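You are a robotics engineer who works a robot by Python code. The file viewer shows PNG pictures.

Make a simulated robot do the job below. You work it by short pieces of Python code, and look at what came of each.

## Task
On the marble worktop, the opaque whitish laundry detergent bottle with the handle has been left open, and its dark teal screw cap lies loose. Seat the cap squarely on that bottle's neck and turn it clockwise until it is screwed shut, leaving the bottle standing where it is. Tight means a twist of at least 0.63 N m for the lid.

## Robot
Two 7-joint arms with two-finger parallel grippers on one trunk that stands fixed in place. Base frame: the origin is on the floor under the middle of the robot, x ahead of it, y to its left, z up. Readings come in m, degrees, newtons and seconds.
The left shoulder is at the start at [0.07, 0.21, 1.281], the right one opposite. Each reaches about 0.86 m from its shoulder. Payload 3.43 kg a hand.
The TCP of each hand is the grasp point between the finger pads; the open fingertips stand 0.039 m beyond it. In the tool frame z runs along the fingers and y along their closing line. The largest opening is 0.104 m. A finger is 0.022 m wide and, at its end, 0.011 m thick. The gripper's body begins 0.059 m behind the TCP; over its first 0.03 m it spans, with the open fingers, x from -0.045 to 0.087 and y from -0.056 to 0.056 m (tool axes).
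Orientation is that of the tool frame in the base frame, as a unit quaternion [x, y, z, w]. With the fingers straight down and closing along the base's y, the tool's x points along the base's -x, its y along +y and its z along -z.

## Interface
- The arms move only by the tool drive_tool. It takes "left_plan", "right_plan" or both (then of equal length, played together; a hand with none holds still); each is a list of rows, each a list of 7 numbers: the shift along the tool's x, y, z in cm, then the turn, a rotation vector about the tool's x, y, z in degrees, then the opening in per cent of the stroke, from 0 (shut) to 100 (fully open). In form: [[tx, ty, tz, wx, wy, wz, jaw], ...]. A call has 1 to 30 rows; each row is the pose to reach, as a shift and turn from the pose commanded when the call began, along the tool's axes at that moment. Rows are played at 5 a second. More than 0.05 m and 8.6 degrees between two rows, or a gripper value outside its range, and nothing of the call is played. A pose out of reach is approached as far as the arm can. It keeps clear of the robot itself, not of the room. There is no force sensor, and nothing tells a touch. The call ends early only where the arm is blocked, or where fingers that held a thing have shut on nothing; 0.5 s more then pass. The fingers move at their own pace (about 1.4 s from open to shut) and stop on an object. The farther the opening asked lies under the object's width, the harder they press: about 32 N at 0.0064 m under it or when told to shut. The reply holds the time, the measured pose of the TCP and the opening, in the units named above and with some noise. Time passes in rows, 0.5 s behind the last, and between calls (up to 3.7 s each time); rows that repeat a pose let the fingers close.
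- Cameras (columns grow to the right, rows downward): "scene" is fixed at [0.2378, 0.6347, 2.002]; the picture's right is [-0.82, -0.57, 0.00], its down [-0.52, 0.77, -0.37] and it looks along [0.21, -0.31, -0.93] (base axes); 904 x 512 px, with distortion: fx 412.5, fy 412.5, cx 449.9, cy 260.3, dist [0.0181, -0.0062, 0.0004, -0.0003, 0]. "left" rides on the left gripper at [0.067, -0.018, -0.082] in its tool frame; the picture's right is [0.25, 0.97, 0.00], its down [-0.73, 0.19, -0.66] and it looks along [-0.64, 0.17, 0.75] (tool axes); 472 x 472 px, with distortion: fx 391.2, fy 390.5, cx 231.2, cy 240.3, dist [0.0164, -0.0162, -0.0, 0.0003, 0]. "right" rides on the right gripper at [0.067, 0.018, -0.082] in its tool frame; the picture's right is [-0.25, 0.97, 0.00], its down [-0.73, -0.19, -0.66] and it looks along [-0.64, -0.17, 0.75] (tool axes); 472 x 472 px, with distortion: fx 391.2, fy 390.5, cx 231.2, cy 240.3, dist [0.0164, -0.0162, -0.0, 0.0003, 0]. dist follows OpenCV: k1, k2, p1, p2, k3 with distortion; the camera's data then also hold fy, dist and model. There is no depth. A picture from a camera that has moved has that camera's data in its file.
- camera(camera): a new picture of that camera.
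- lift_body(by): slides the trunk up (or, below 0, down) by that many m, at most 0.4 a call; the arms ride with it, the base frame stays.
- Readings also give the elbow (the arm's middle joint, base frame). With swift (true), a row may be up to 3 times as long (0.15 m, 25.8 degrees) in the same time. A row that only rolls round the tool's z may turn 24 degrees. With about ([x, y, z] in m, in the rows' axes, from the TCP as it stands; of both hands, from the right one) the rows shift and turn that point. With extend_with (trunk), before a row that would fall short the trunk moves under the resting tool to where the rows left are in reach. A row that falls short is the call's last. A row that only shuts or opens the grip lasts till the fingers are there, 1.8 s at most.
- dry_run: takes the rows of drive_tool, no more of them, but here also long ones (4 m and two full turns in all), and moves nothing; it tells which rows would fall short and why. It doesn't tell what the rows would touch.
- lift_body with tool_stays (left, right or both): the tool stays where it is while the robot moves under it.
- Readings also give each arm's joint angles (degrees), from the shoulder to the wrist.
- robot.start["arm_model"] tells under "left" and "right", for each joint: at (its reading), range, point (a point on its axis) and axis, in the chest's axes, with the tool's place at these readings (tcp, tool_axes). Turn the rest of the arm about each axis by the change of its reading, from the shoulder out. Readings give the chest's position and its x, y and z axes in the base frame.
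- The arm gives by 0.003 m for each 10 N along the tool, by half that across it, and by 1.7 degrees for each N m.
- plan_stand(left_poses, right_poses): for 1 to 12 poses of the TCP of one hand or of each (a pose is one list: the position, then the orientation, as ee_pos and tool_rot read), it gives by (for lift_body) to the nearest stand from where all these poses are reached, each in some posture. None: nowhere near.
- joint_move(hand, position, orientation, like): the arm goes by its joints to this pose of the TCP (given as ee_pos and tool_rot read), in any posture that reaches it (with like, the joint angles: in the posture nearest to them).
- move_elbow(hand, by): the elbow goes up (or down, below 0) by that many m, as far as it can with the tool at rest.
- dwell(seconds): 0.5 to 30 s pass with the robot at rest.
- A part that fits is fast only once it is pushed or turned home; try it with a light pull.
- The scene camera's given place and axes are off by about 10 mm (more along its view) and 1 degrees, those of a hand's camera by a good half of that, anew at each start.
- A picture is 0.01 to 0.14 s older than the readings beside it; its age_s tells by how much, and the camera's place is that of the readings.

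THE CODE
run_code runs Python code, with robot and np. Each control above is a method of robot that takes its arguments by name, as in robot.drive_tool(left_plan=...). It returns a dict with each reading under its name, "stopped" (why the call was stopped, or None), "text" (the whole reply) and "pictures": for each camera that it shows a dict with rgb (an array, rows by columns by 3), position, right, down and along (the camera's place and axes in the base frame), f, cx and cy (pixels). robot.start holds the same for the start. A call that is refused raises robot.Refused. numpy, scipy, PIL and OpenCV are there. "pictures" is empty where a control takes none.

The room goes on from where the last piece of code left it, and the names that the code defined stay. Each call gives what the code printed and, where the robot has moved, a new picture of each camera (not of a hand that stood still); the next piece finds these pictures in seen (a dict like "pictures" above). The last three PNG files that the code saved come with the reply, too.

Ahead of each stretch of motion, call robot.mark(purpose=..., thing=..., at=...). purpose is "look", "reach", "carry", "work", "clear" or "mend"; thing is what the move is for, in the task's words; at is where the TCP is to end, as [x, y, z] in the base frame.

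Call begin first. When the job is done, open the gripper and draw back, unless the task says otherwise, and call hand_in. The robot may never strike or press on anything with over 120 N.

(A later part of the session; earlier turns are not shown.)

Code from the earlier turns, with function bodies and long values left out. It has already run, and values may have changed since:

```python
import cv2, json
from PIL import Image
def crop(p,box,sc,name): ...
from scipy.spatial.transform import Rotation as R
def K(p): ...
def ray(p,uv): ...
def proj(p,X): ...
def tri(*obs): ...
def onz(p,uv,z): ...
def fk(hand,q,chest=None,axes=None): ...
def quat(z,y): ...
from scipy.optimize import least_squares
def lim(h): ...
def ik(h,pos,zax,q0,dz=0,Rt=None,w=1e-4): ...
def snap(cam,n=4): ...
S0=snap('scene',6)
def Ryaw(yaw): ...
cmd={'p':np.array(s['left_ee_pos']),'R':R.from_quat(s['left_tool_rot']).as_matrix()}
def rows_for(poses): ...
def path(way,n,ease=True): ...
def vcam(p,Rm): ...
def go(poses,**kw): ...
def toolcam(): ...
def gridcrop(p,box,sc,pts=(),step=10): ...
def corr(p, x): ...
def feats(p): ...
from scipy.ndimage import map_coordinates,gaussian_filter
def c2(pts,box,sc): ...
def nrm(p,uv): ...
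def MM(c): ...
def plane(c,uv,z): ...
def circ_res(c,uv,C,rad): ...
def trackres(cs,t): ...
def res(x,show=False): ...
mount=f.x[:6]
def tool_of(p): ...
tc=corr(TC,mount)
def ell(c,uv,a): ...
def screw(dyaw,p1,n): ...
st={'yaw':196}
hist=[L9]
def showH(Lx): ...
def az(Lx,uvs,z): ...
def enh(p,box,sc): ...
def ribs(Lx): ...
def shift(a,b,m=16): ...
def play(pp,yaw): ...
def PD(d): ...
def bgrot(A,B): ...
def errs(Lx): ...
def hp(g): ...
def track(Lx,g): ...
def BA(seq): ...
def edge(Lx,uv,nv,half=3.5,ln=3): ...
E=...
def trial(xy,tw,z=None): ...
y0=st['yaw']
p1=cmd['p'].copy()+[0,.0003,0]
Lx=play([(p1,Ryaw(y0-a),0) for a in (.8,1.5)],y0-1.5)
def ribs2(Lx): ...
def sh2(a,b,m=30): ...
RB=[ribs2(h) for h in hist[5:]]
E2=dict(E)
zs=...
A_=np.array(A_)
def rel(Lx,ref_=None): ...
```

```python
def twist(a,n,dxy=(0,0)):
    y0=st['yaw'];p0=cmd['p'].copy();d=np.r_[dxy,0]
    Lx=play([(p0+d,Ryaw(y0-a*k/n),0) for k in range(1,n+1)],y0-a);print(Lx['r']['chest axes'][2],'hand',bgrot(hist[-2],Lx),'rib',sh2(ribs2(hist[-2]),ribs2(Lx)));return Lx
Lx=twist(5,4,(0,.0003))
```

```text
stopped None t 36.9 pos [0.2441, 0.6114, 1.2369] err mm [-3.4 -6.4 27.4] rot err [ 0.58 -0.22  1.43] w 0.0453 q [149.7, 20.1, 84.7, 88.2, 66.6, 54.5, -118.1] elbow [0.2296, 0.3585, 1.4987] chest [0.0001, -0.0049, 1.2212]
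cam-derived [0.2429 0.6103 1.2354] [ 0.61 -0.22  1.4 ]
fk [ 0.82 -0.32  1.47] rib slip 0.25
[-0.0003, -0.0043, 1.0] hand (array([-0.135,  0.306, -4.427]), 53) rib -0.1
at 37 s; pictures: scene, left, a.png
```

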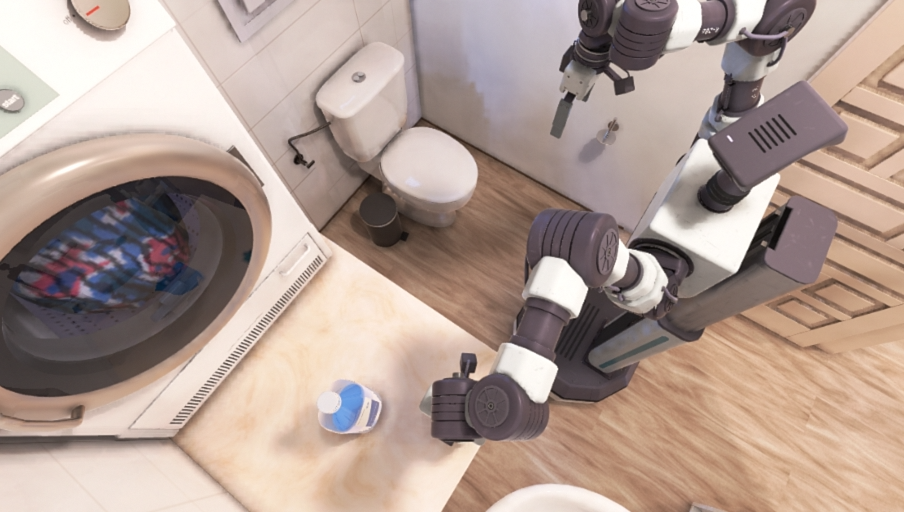

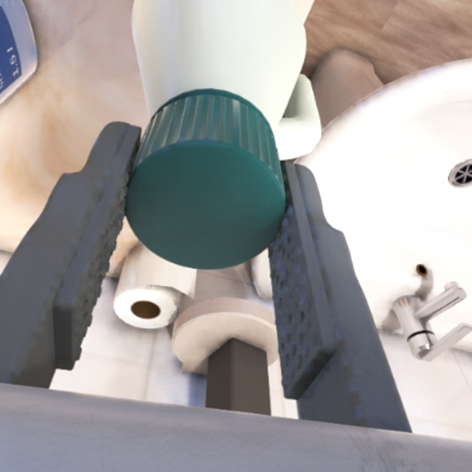

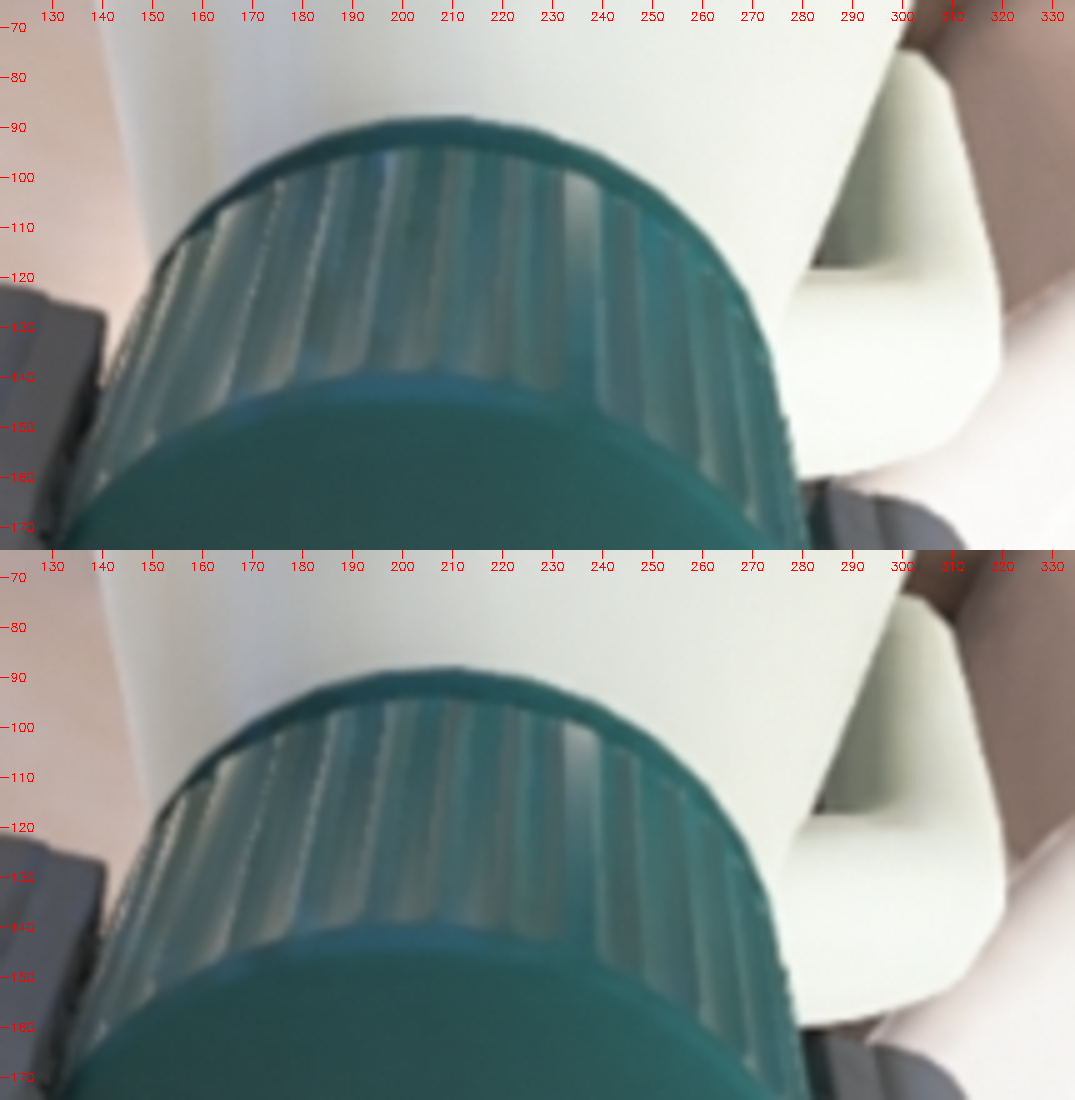

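```python
robot.mark(purpose='clear',thing='dark teal screw cap',at=[0.243,0.51,1.325])
y0=st['yaw'];p0=cmd['p'].copy();U=np.array([0.2443,0.6113,1.2343]);Rr=Ryaw(y0+1.3)
pp=[(p0+(U-p0)*k,Ryaw(y0+a),0) for k,a in ((.15,.8),(.45,1.2),(.75,1.3),(.95,1.3),(1,1.3))]+[(U,Rr,72)]
pp+=[(p,Rr,j) for p,j in (([0.2443,0.6113,1.25],80),([0.2443,0.6113,1.275],90),([0.244,0.606,1.30],100),([0.2437,0.585,1.315],100),([0.2433,0.553,1.322],100),([0.243,0.525,1.325],100),([0.243,0.51,1.325],100))]
t=robot.dry_run(left_plan=rows_for(pp))['text'];print(t)
if 'every row' in t:
    r=go(pp);S1=snap('scene',6);LF=snap('left')
    Image.fromarray(np.hstack([gridcrop(x,(415,375,500,460),7) for x in (S0,S1)])).save('a.png');crop(LF,(0,0,472,472),2,'b.png')
```

```text
every row is in reach
stopped None t 40.2 pos [0.2405, 0.5074, 1.3252] err mm [-2.5 -2.6  0.2] rot err [ 0.32  0.01 -0.03] w 0.1041 q [159.0, 1.7, 84.9, 97.1, 72.0, 67.7, -109.4] elbow [0.1933, 0.2493, 1.5522] chest [0.0036, 0.002, 1.2203]
at 40 s; pictures: scene, right, left, a.png, b.png
```

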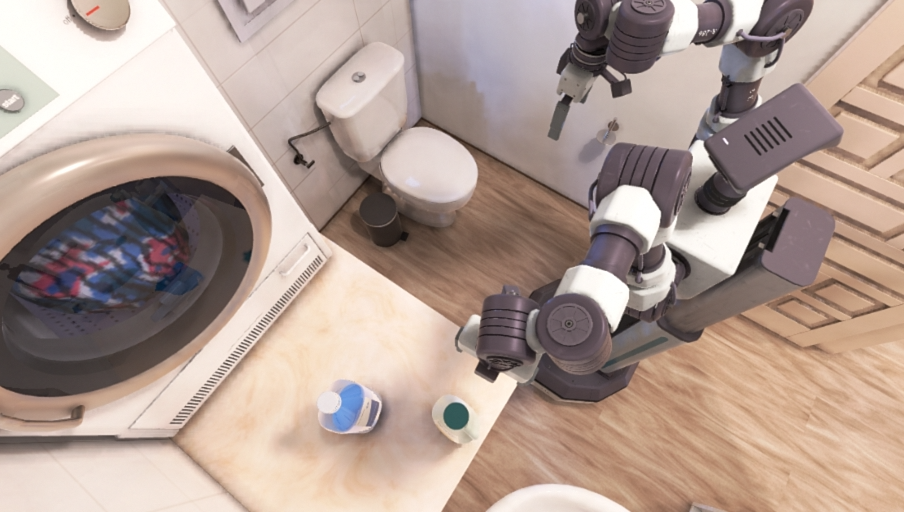

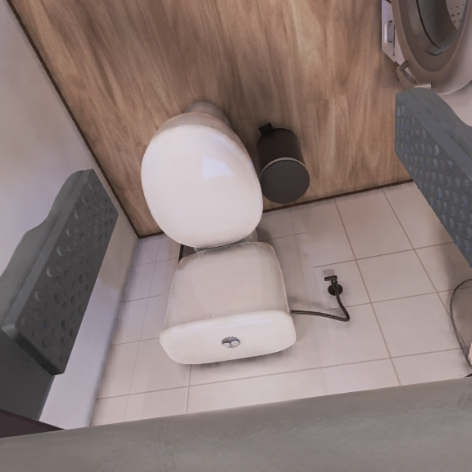

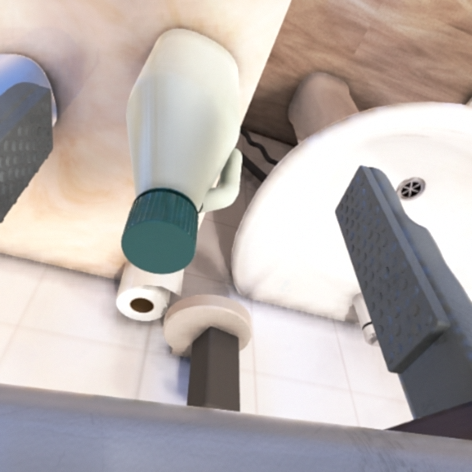

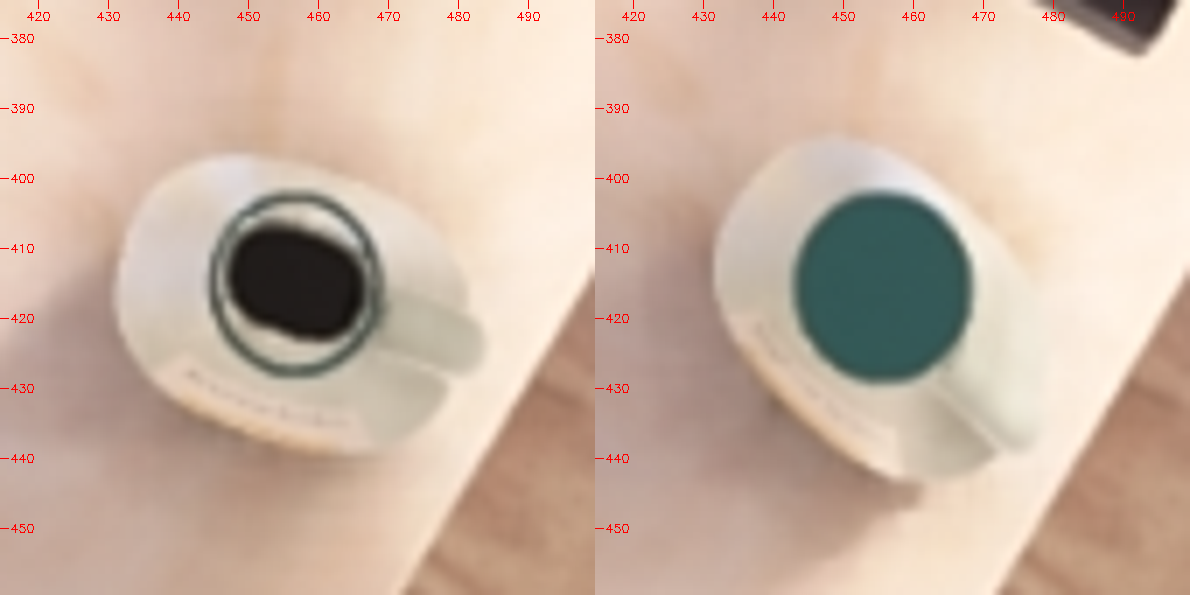

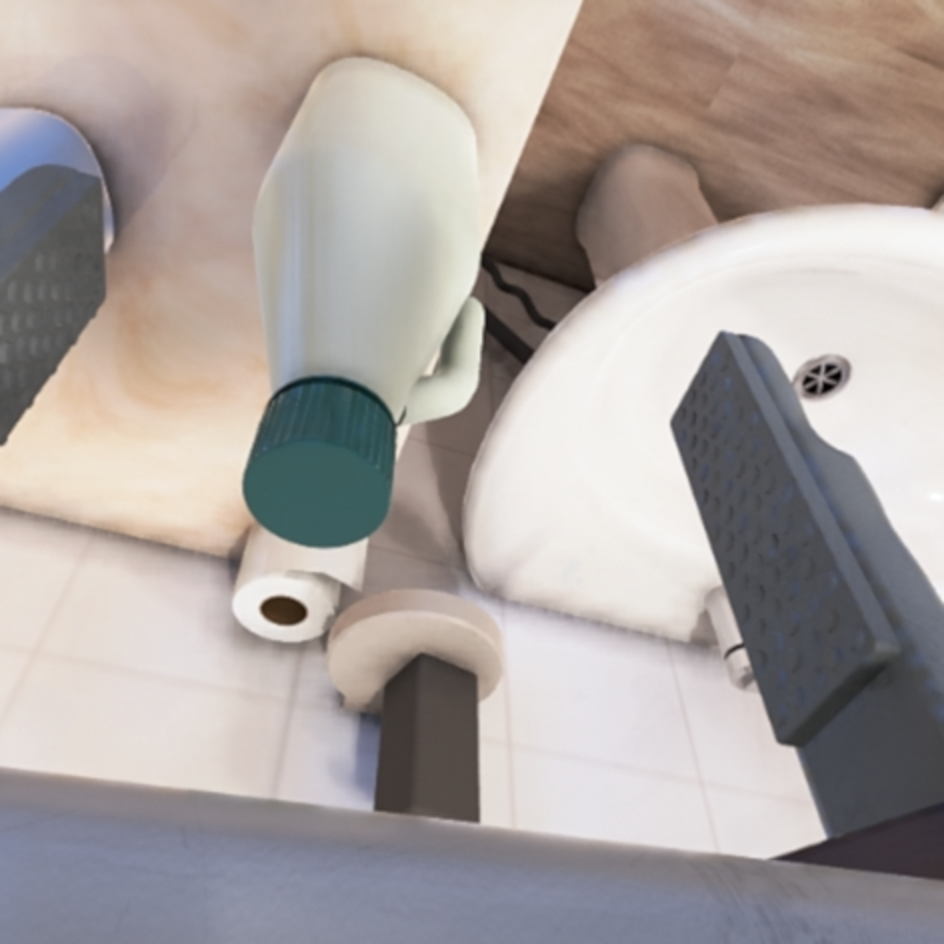

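```python
def topview(Sx,cuv,z,n=280,res=.0005):
    Ctop=plane(Sx,[cuv],1.215)[0][0]
    xs=(np.arange(n)-n/2)*res;X,Y=np.meshgrid(xs,-xs)
    uv=proj(Sx,np.c_[X.ravel()+Ctop[0],Y.ravel()+Ctop[1],np.full(n*n,z)]).astype(np.float32).reshape(n,n,2)
    return cv2.remap(Sx['rgb'],uv[...,0],uv[...,1],cv2.INTER_CUBIC),Ctop
T0,c0_=topview(S0,(456.8,415),1.12);T1,c1_=topview(S1,(455.6,415.4),1.12);print(c0_,c1_,c1_-c0_)
yy,xx=np.mgrid[:280,:280];rr=np.hypot(xx-140,yy-140);m=(rr>62)&(rr<135)
def ed(T):
    T=cv2.GaussianBlur(T.astype(np.float32),(0,0),2);return np.sqrt((cv2.Sobel(T,-1,1,0)**2+cv2.Sobel(T,-1,0,1)**2).sum(2))**.5
e0,e1=ed(T0),ed(T1);sc=[]
for a in np.arange(-45,0,.5):
    w=cv2.warpAffine(e0,cv2.getRotationMatrix2D((140,140),a,1),(280,280));sc.append((np.corrcoef(w[m],e1[m])[0,1],a))
print(max(sc))
Image.fromarray(np.hstack([T0,T1])).resize((1120,560)).save('a.png')
Image.fromarray(gridcrop(LF,(105,15,265,290),4)).save('b.png')
```

```text
[0.2387 0.6116 1.215 ] [0.2401 0.6134 1.215 ] [0.0014 0.0018 0.    ]
(np.float64(0.650972840856124), np.float64(-24.5))
at 40 s; pictures: a.png, b.png
```

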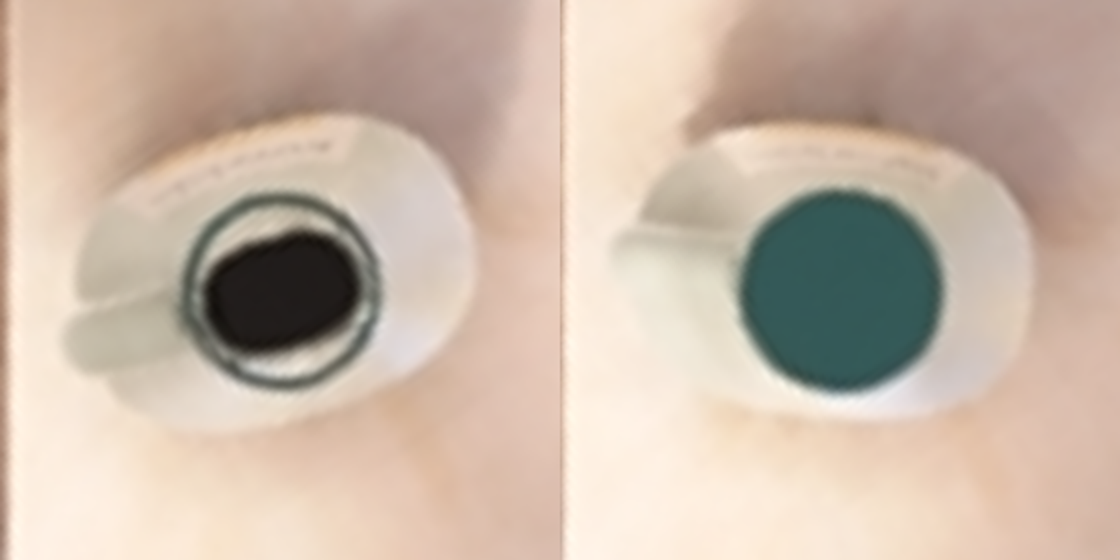

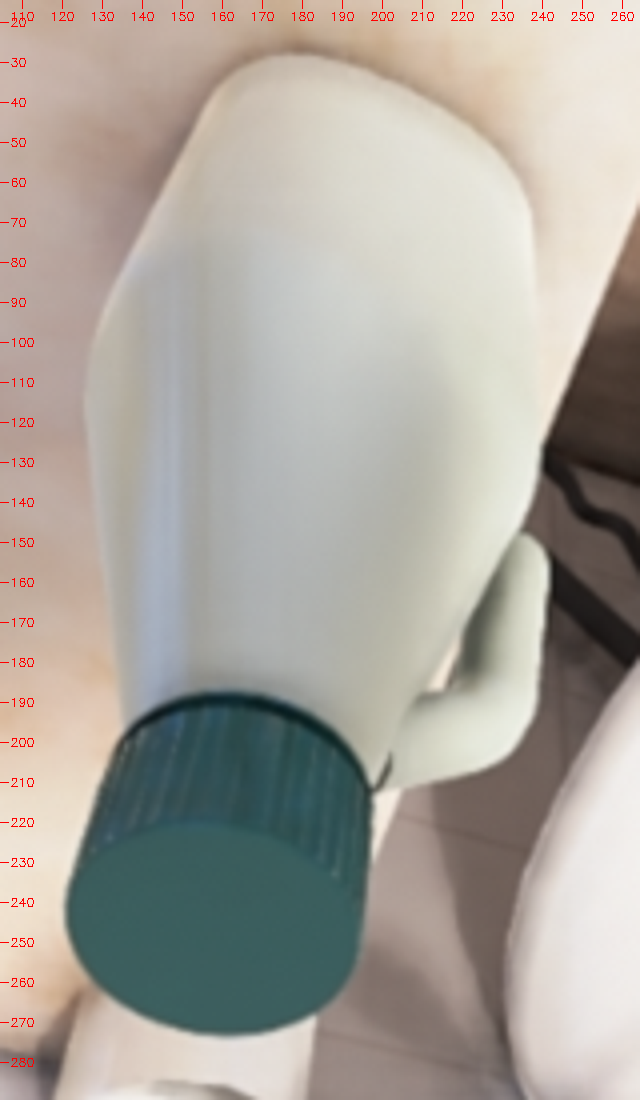

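```python
topF=c2([(66,905),(80,965),(130,1012),(225,1036),(305,1018),(352,968),(355,920),(310,855),(205,820),(110,843)],(105,15),4)
g=least_squares(lambda a:circ_res(corr(LF,mount),topF,np.r_[a,1.2295],.0231),[.243,.61],x_scale=.001);print(g.x,g.fun.round(1))
robot.mark(purpose='mend',thing='dark teal screw cap',at=[0.2438,0.6103,1.236])
U=np.array([0.2445,0.6103,1.2335]);st['yaw']=st['yaw']+1.3;yw=st['yaw']
pp=[(p,Ryaw(yw),j) for p,j in (([0.243,0.525,1.324],100),([0.2435,0.555,1.32],95),([0.244,0.587,1.312],88),([0.2445,0.606,1.297],80),([*U[:2],1.278],74),([*U[:2],1.258],70),([*U[:2],1.242],66),(U,66))]
r=go(pp);LG=snap('left');LG['r']=r;print(tool_of(LG)[0])
th=np.radians(np.arange(0,360,15));Image.fromarray(gridcrop(LG,(80,60,350,300),4,proj(tc,np.c_[.0231*np.cos(th),.0231*np.sin(th),np.full(24,.0065)]))).save('a.png')
```

```text
[0.2429 0.6098] [-1.  -0.7 -0.2 -0.6 -0.9 -1.1 -0.9 -0.1 -0.5 -1.1]
stopped None t 42.2 pos [0.2434, 0.6112, 1.2355] err mm [-1.1  0.9  2. ] rot err [ 0.25 -0.23 -0.19] w 0.0687 q [149.9, 18.6, 83.6, 90.2, 67.0, 54.6, -119.4] elbow [0.2296, 0.3548, 1.5059] chest [0.0039, 0.0026, 1.2207]
[0.2437 0.6099 1.2348]
at 42 s; pictures: scene, left, a.png
```

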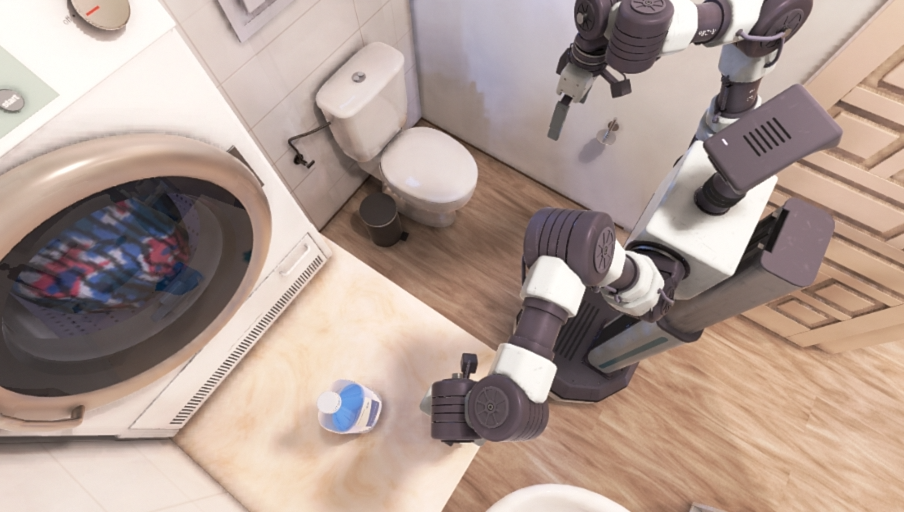

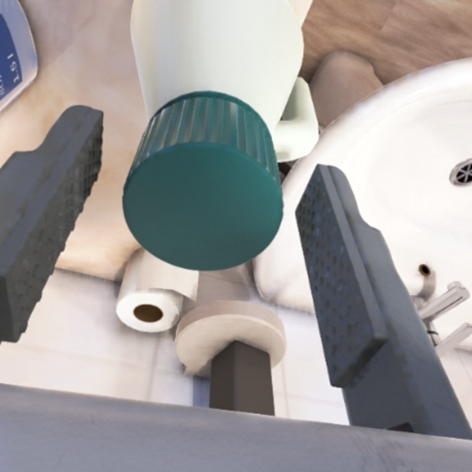

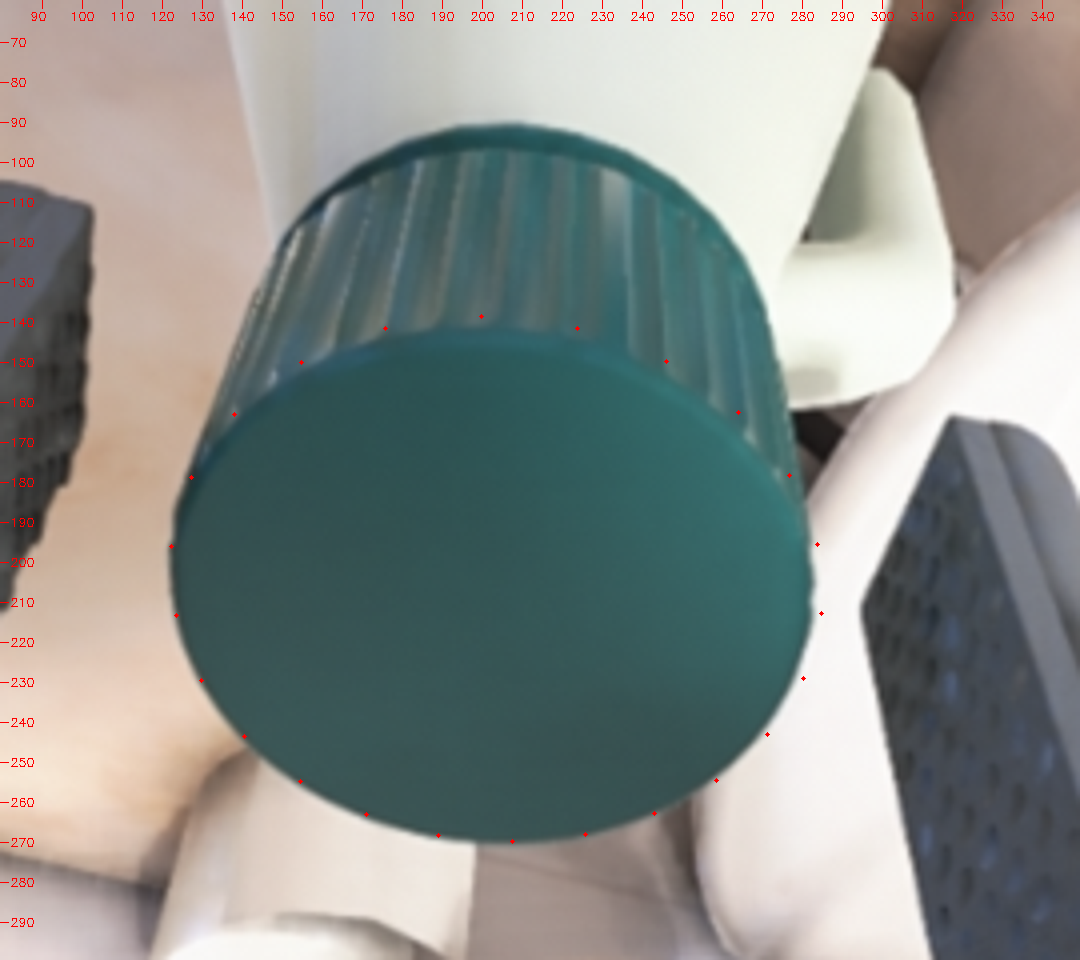

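```python
robot.mark(purpose='mend',thing='laundry detergent bottle',at=[0.2438,0.6105,1.2355])
U=np.array([0.2448,0.6108,1.2338])
pp=[(U,Ryaw(yw),0)]+[(U,Ryaw(yw+d),0) for d in (3,10,20,30,37,40)]
Lx=play(pp,yw+40);print(Lx['r']['chest axes'][2])
```

```text
stopped None t 44.6 pos [0.2434, 0.6091, 1.2353] err mm [-1.4 -1.7  1.5] rot err [0.04 0.11 0.18] w 0.0456 q [153.6, 17.7, 88.6, 91.5, 57.7, 57.7, -82.8] elbow [0.2115, 0.3472, 1.5152] chest [0.0019, 0.0028, 1.2212]
cam-derived [0.2422 0.6089 1.2363] [-0.1   0.22  0.08]
fk [ 0.08 -0.04  0.13] rib slip 0.0
[0.002, 0.0022, 1.0]
at 45 s; pictures: scene, left, a.png
```

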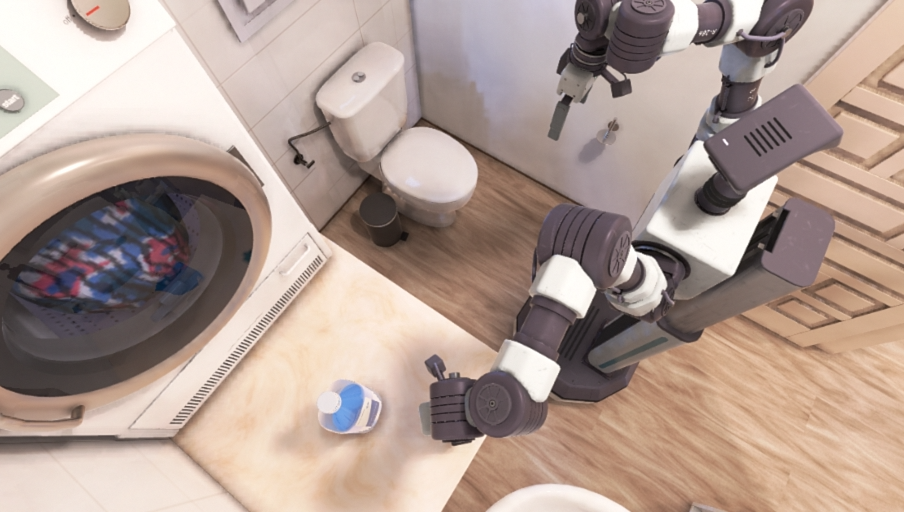

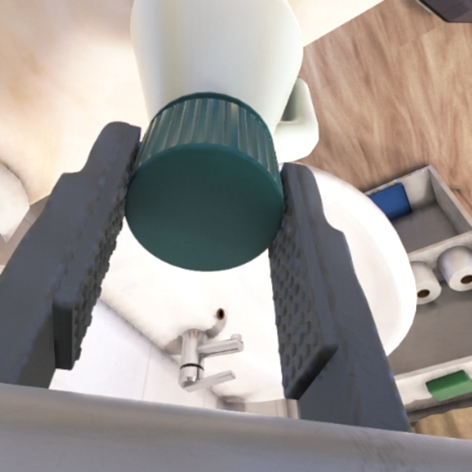

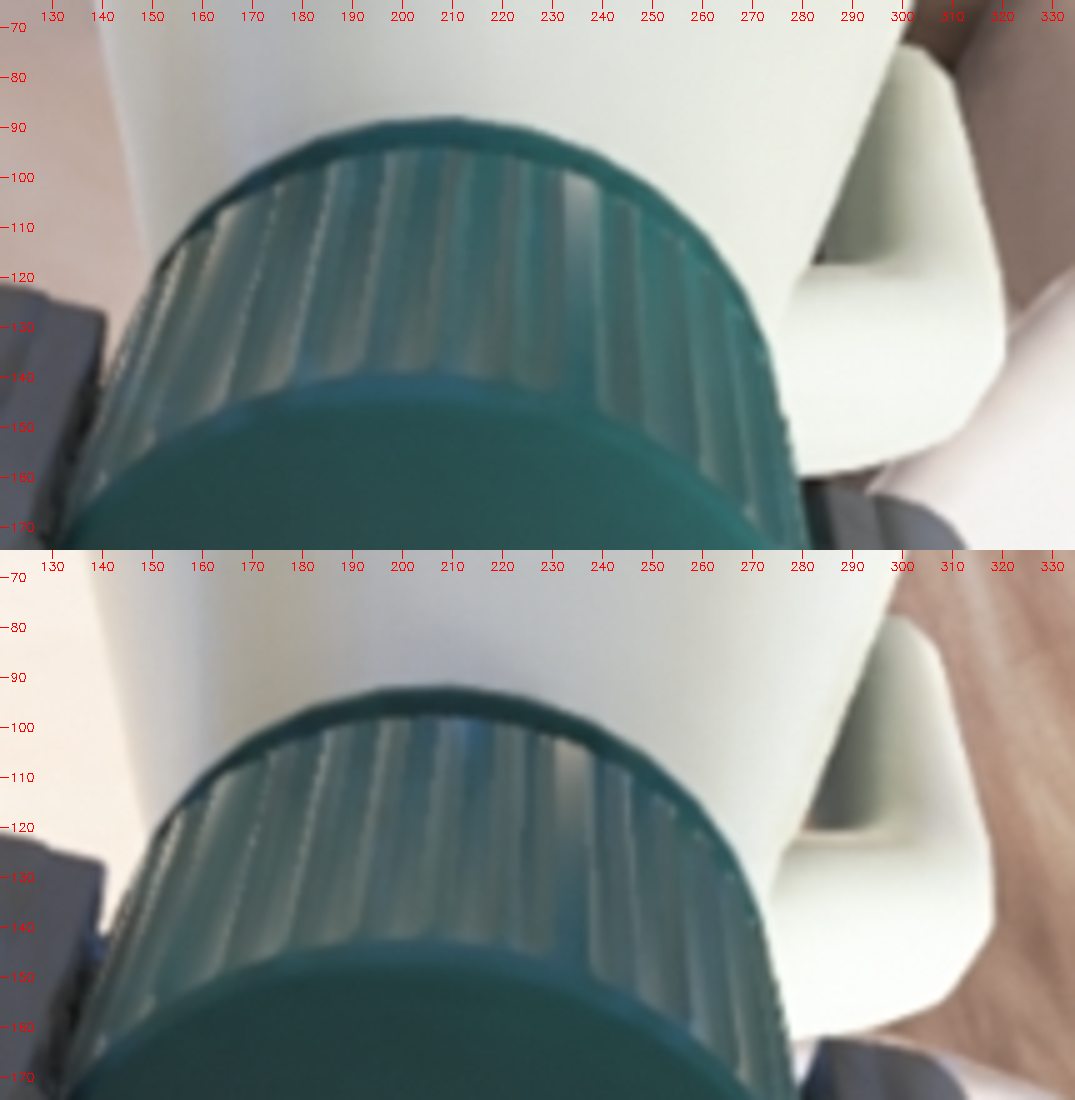

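```python
robot.mark(purpose='work',thing='dark teal screw cap',at=[0.243,0.609,1.2355])
y0=st['yaw'];p1=np.array([0.2438,0.6100,1.2295])
pp=[((U+p1)/2,Ryaw(y0),0),(p1,Ryaw(y0),0)]+[(p1,Ryaw(y0-d),0) for d in (2,5,8)]
Lx=play(pp,y0-8);print(Lx['r']['chest axes'][2])
E2.update({'ringtop':((207,91.5),(0,1)),'ringL':((166,104.5),(.65,.76)),'ringR':((253,109),(-.7,.7)),'capfar':((207,271),(0,1))})
print(rel(Lx,hist[-2]))
```

```text
stopped None t 46.1 pos [0.2449, 0.6083, 1.2357] err mm [ 1.1 -1.7  6.2] rot err [ 0.21 -0.1  -0.02] w 0.0456 q [152.7, 17.7, 87.6, 91.7, 59.4, 56.7, -90.4] elbow [0.2207, 0.3468, 1.5147] chest [0.0028, -0.0006, 1.2205]
cam-derived [0.2437 0.6079 1.2355] [ 0.21 -0.05 -0.01]
fk [ 0.33 -0.18  0.02] rib slip 0.0
[0.0023, 0.0005, 1.0]
(array([-0.01, -0.03, -0.01, -0.1 ,  0.08, -0.16]), np.float64(0.05))
at 46 s; pictures: scene, left, a.png
```

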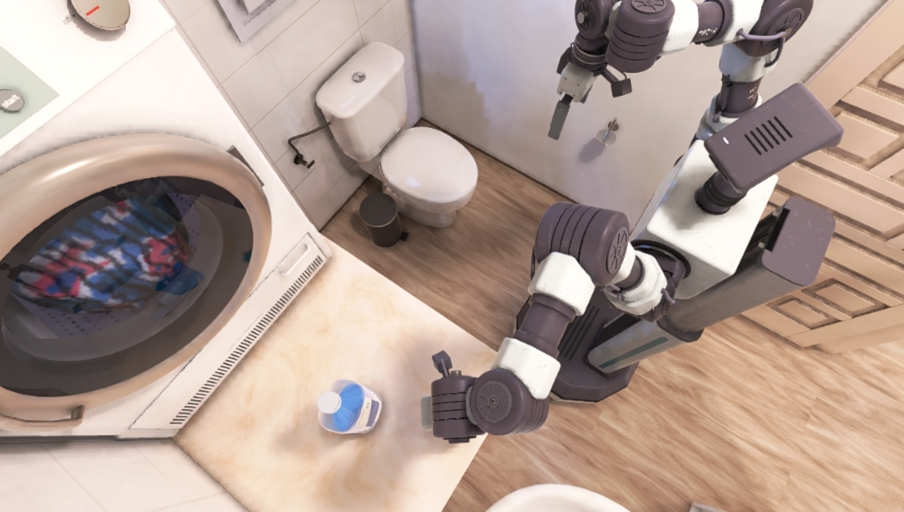

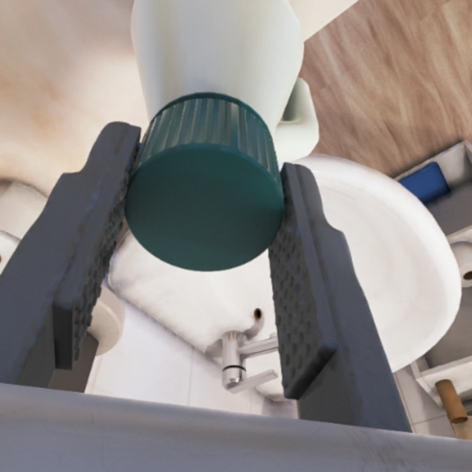

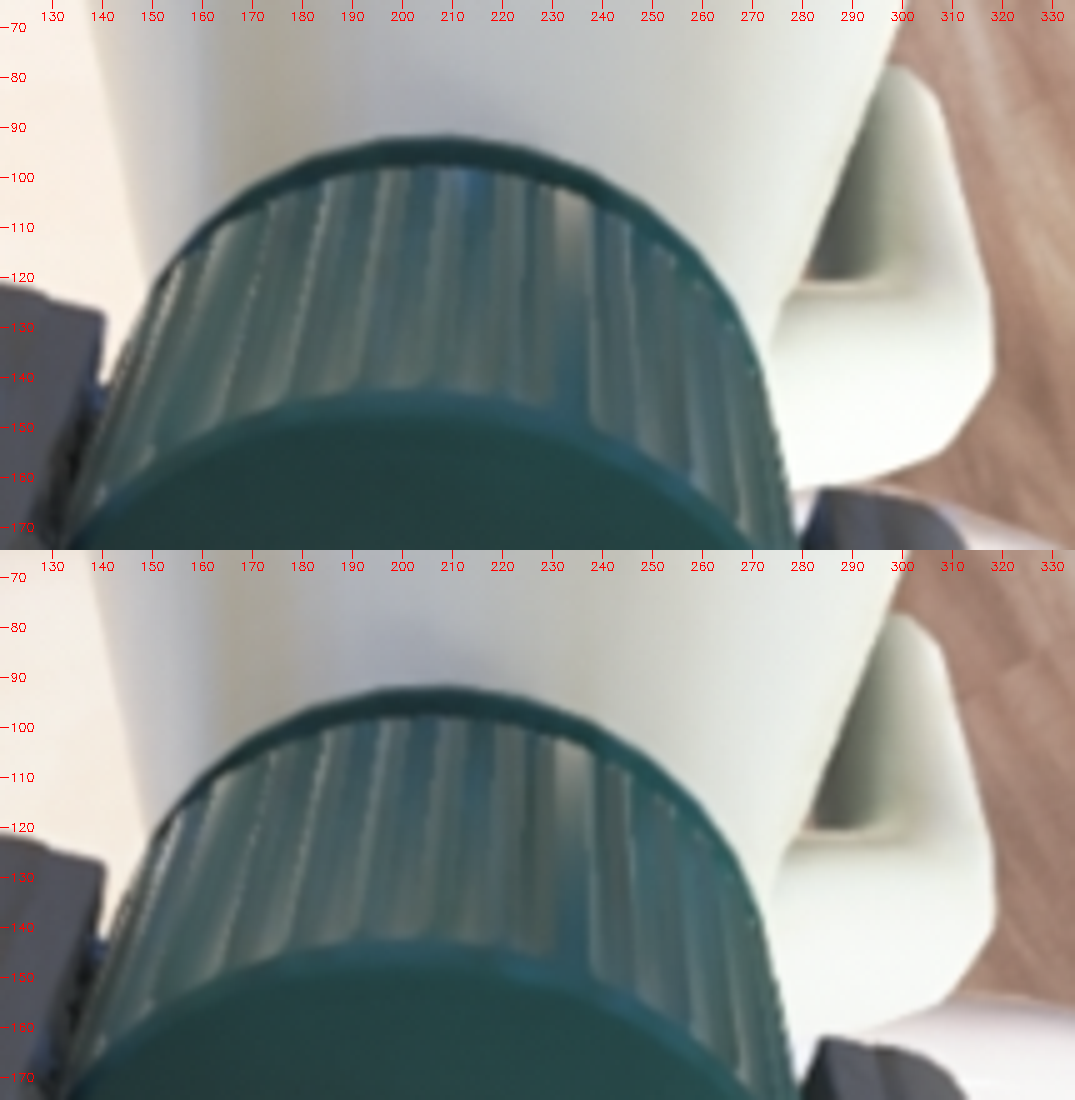

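```python
def hand_pose(v):
    p,Rt=tool_of(v);r=v['r'];return (p+r['left_ee_pos'])/2,R.concatenate([R.from_matrix(Rt),R.from_quat(r['left_tool_rot'])]).mean().as_matrix()
pG,RG=hand_pose(LG)
def base_of(v):
    x,e=rel(v,LG);p,Rm=hand_pose(v);ax=Rm@R.from_rotvec(np.radians([x[3],x[4],0])).apply(RG.T@[0,0,-1]);print(x,e,'tcp',p,'flat tcp',(p+ax*.355)[:2]);return (p+ax*.355)[:2]
for v in hist[-3:]:B=base_of(v)
```

```text
[ 0.62  0.2  -0.01 -0.07  0.7   0.07] 0.77 tcp [0.2435 0.6108 1.2362] flat tcp [0.2435 0.6088]
[-0.28  0.14 -0.04  0.1  -0.01  0.07] 1.39 tcp [0.2428 0.609  1.2358] flat tcp [0.242  0.6074]
[-0.29  0.11 -0.05 -0.01  0.06 -0.09] 1.43 tcp [0.2443 0.6081 1.2356] flat tcp [0.2446 0.6072]
at 46 s; pictures: none, as the robot has not moved
```

```python
robot.mark(purpose='work',thing='dark teal screw cap',at=[0.2445,0.6085,1.2355])
y0=st['yaw'];p0=cmd['p'].copy();p1=np.array([0.2482,0.6153,1.2088]);REF=hist[-1]
pp=[(p0+(p1-p0)*k,Ryaw(y0),0) for k in (.3,.6,.85,1)]+[(p1,Ryaw(y0-d),0) for d in (.5,1.5,2.5)]
Lx=play(pp,y0-2.5);print(Lx['r']['chest axes'][2],'hand',bgrot(hist[-2],Lx),'rel',rel(Lx,REF),'rib',sh2(ribs2(hist[-2]),ribs2(Lx)))
```

```text
stopped None t 47.8 pos [0.2438, 0.608, 1.2351] err mm [-4.4 -7.3 26.3] rot err [0.62 0.19 0.94] w 0.0456 q [152.0, 19.1, 88.2, 89.9, 59.9, 56.6, -90.9] elbow [0.2217, 0.3535, 1.5069] chest [-0.0009, -0.005, 1.2203]
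cam-derived [0.2437 0.6074 1.2351] [0.54 0.14 0.88]
fk [ 0.57 -0.05  0.92] rib slip 0.25
[-0.001, -0.0052, 1.0] hand (array([ 0.301,  0.183, -1.642]), 55) rel (array([ 0.01,  0.  , -0.11, -0.25,  0.33, -0.42]), np.float64(0.12)) rib 0.1
at 48 s; pictures: scene, right, a.png
```

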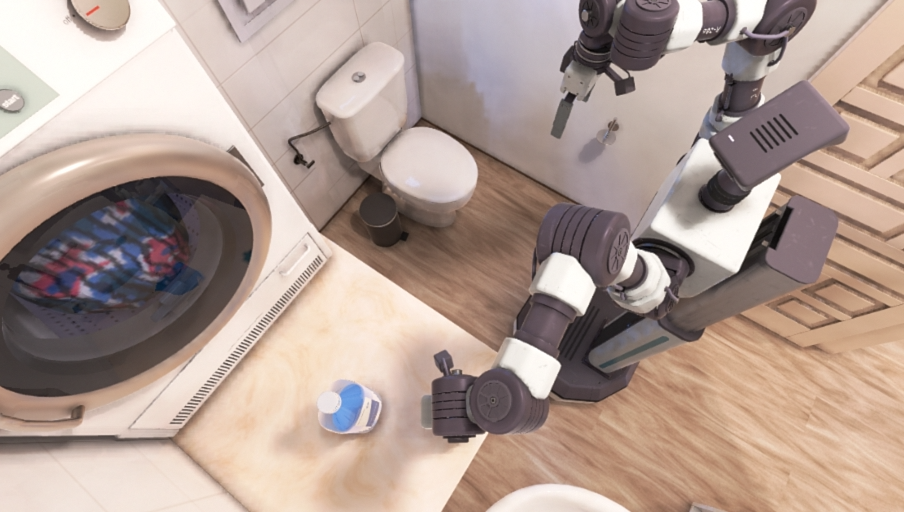

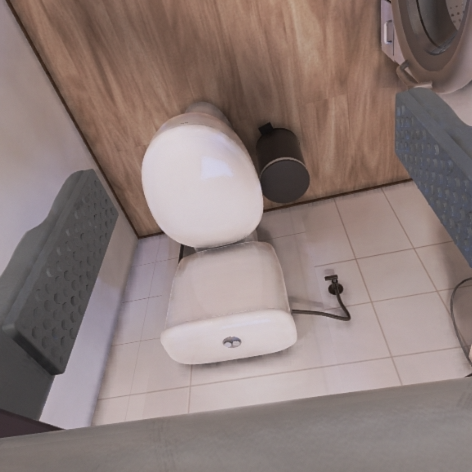

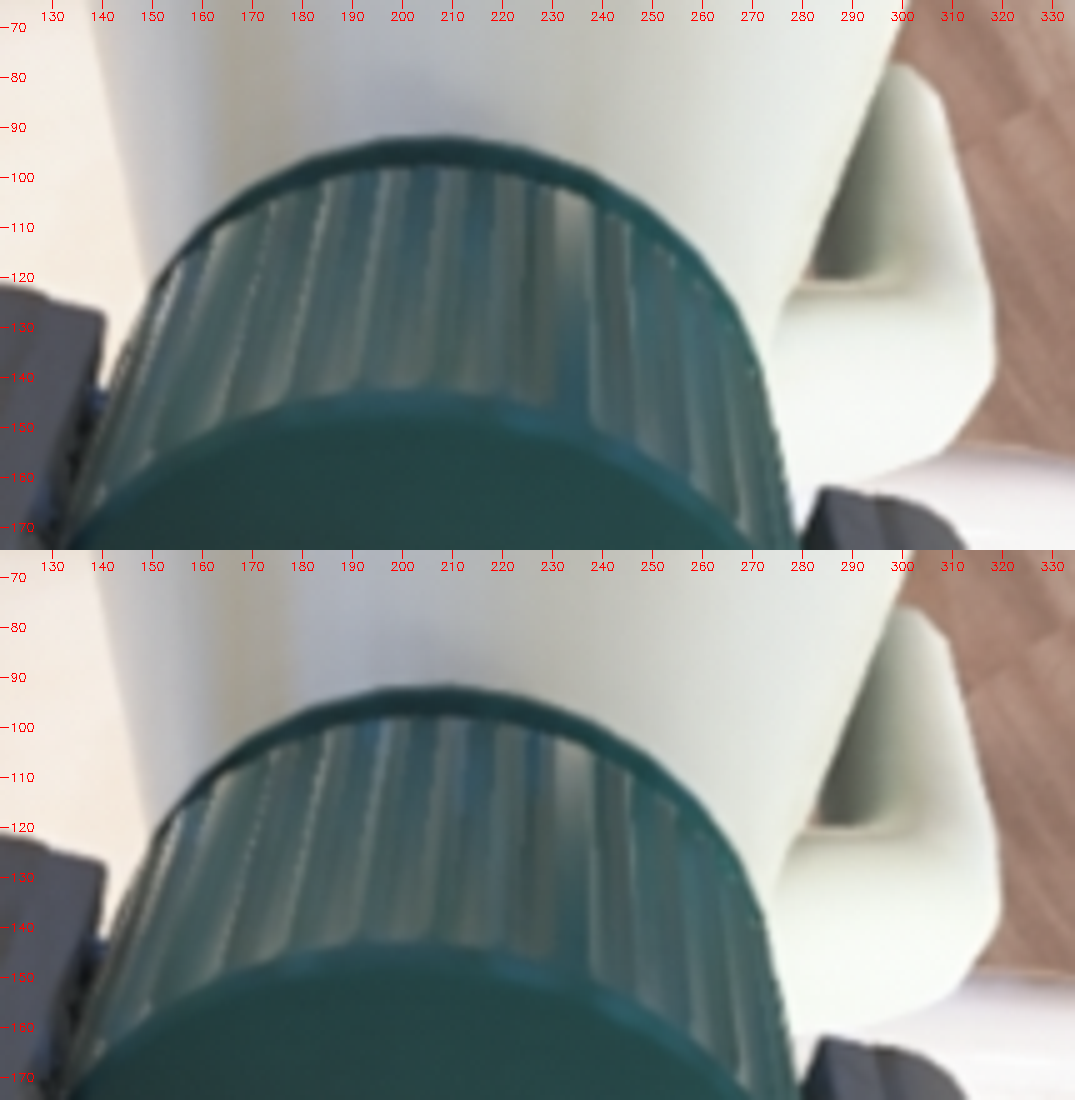

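```python
def trial2(dxyz,tw):
    y0=st['yaw'];p1=cmd['p']+dxyz
    Lx=play([(p1,Ryaw(y0-a),0) for a in (0,0,tw/2,tw)],y0-tw);print(Lx['r']['chest axes'][2],'hand',bgrot(hist[-2],Lx),'rel',rel(Lx,REF),'rib',sh2(ribs2(hist[-2]),ribs2(Lx)))
trial2(np.array([-.001,-.0014,-.0015]),1.8)
```

```text
stopped None t 48.8 pos [0.2436, 0.6076, 1.235] err mm [-3.6 -6.3 27.7] rot err [ 0.87 -0.08  1.56] w 0.0455 q [152.3, 18.6, 88.5, 90.9, 58.1, 56.3, -93.5] elbow [0.2231, 0.3524, 1.5119] chest [0.0002, -0.0039, 1.2226]
cam-derived [0.2433 0.6065 1.2365] [ 0.99 -0.04  1.5 ]
fk [ 0.96 -0.09  1.6 ] rib slip 0.0
[-0.0005, -0.005, 1.0] hand (array([ 0.291, -0.13 , -0.943]), 55) rel (array([-0.06, -0.06, -0.13, -0.46,  0.88, -0.35]), np.float64(0.45)) rib -0.1
at 49 s; pictures: scene, a.png
```

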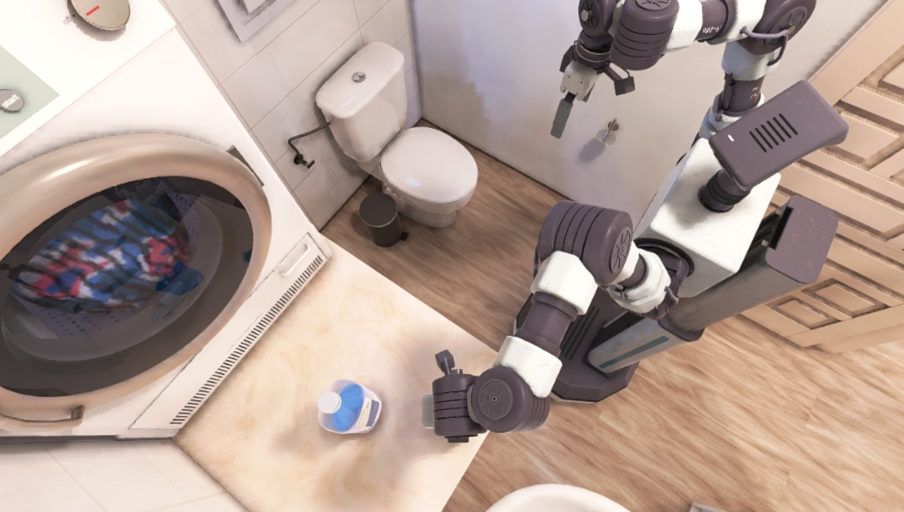

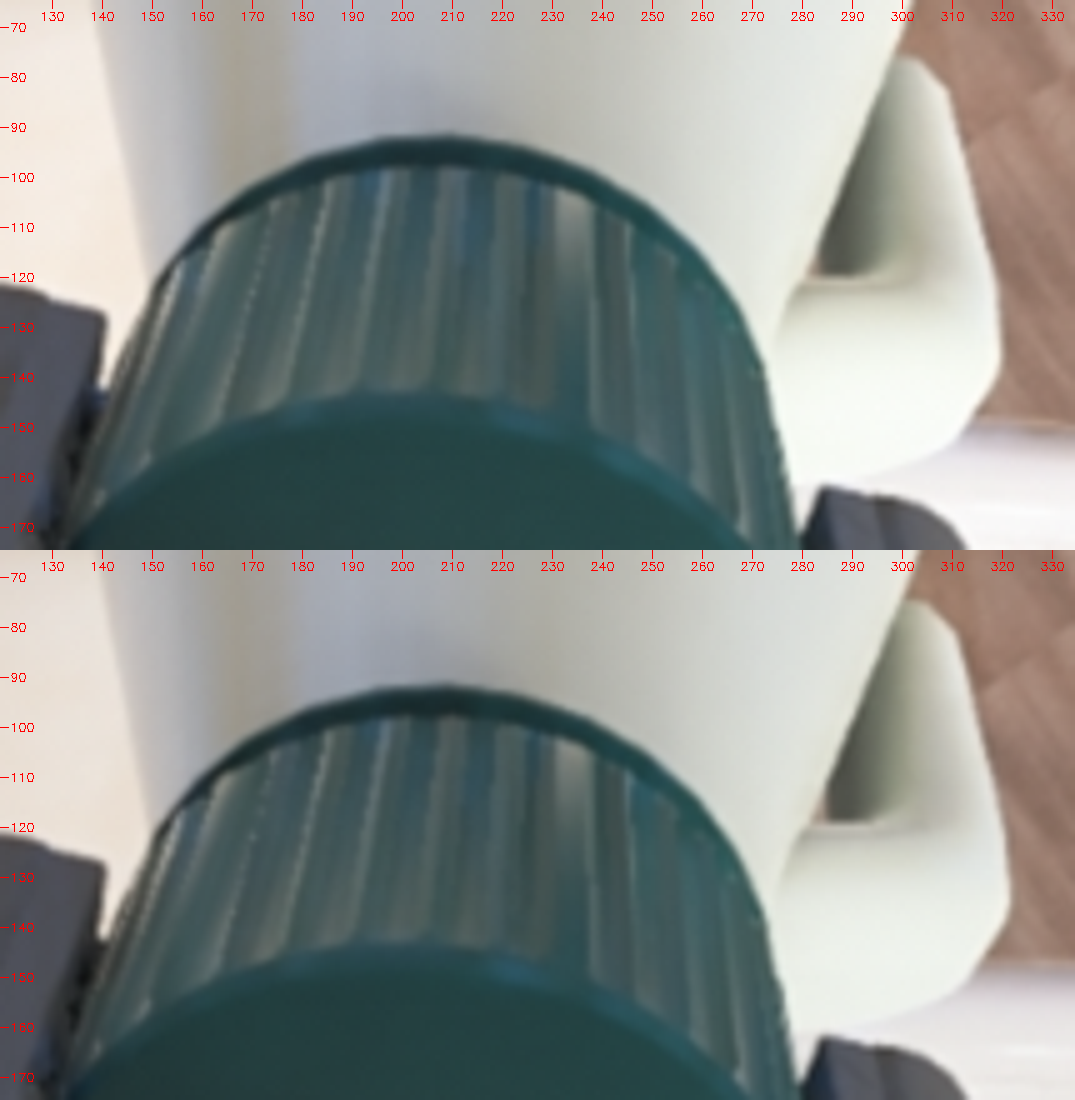

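```python
E2.update({'Hout100':((314,100),(1,-.25)),'Hout120':((319,120),(1,-.25)),'Hlow':((307.5,79),(.7,-.7))})
Lx=twist(2,2);print([rel(h,REF) for h in hist[-3:]])
```

```text
stopped None t 49.4 pos [0.2441, 0.6081, 1.2349] err mm [-3.1 -5.8 27.6] rot err [0.88 0.16 1.61] w 0.0455 q [152.1, 18.6, 88.4, 90.6, 58.7, 56.3, -95.0] elbow [0.2217, 0.351, 1.5114] chest [0.0001, -0.0036, 1.2226]
cam-derived [0.2428 0.6074 1.2365] [0.95 0.02 1.44]
fk [ 0.99 -0.06  1.55] rib slip 0.0
[-0.0006, -0.0047, 1.0] hand (array([-0.041,  0.12 , -2.038]), 39) rib 0.0
[(array([ 0.03, -0.  , -0.1 , -0.29,  0.21, -0.5 ]), np.float64(0.11)), (array([ 0.02, -0.06, -0.13, -0.67,  0.45, -1.13]), np.float64(0.32)), (array([ 0.  , -0.02, -0.11, -0.63,  0.44, -1.63]), np.float64(0.32))]
at 49 s; pictures: scene, a.png
```

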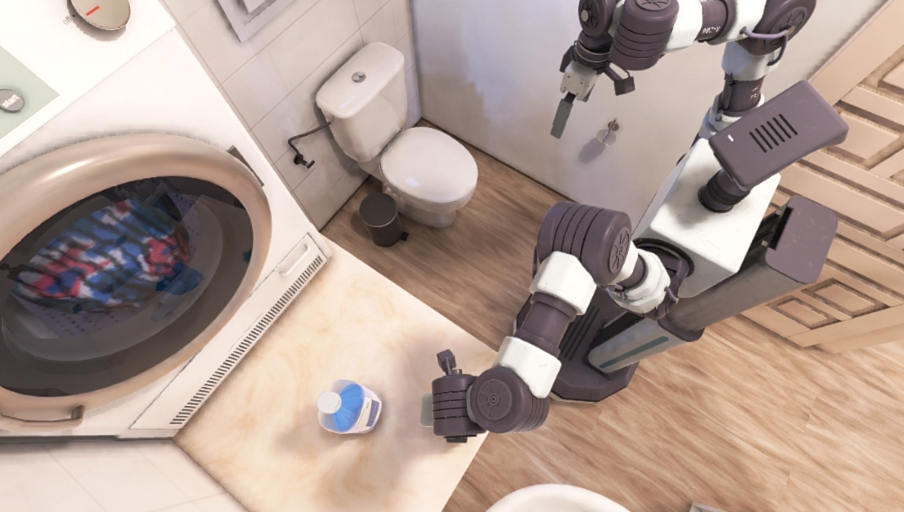

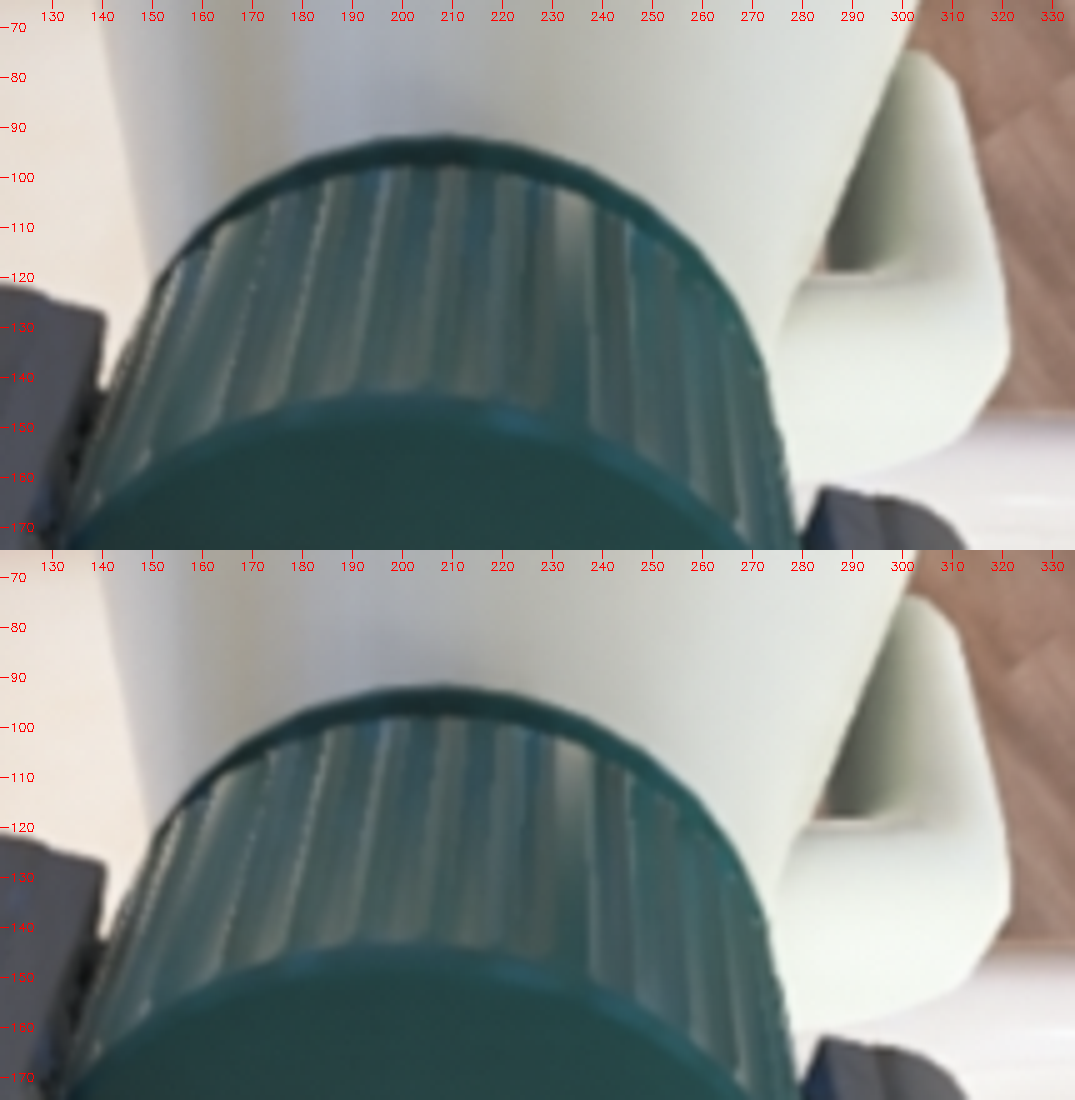

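```python
robot.mark(purpose='clear',thing='dark teal screw cap',at=[0.243,0.51,1.325])
y0=st['yaw'];p0=cmd['p'].copy();U=np.array([0.2443,0.6084,1.2338]);Rr=Ryaw(y0+1.4)
pp=[(p0+(U-p0)*k,Ryaw(y0+a),0) for k,a in ((.15,.8),(.45,1.2),(.75,1.4),(.95,1.4),(1,1.4))]+[(U,Rr,72)]
pp+=[(p,Rr,j) for p,j in (([*U[:2],1.25],80),([*U[:2],1.275],90),([0.244,0.604,1.30],100),([0.2437,0.584,1.315],100),([0.2433,0.553,1.322],100),([0.243,0.525,1.325],100),([0.243,0.51,1.325],100))]
t=robot.dry_run(left_plan=rows_for(pp))['text'];print(t)
if 'every row' in t:
    r=go(pp);S2=snap('scene',6);LF2=snap('left')
    Image.fromarray(np.hstack([gridcrop(x,(415,375,500,460),7) for x in (S0,S2)])).save('a.png');crop(LF2,(0,0,472,472),2,'b.png')
```

```text
every row is in reach
stopped None t 53.0 pos [0.2421, 0.5087, 1.3271] err mm [-0.9 -1.3  2.1] rot err [0.06 0.1  0.21] w 0.1035 q [162.3, 1.3, 89.8, 97.8, 63.7, 70.0, -85.3] elbow [0.1804, 0.2489, 1.5573] chest [0.0021, 0.0021, 1.2206]
at 53 s; pictures: scene, right, left, a.png, b.png
```

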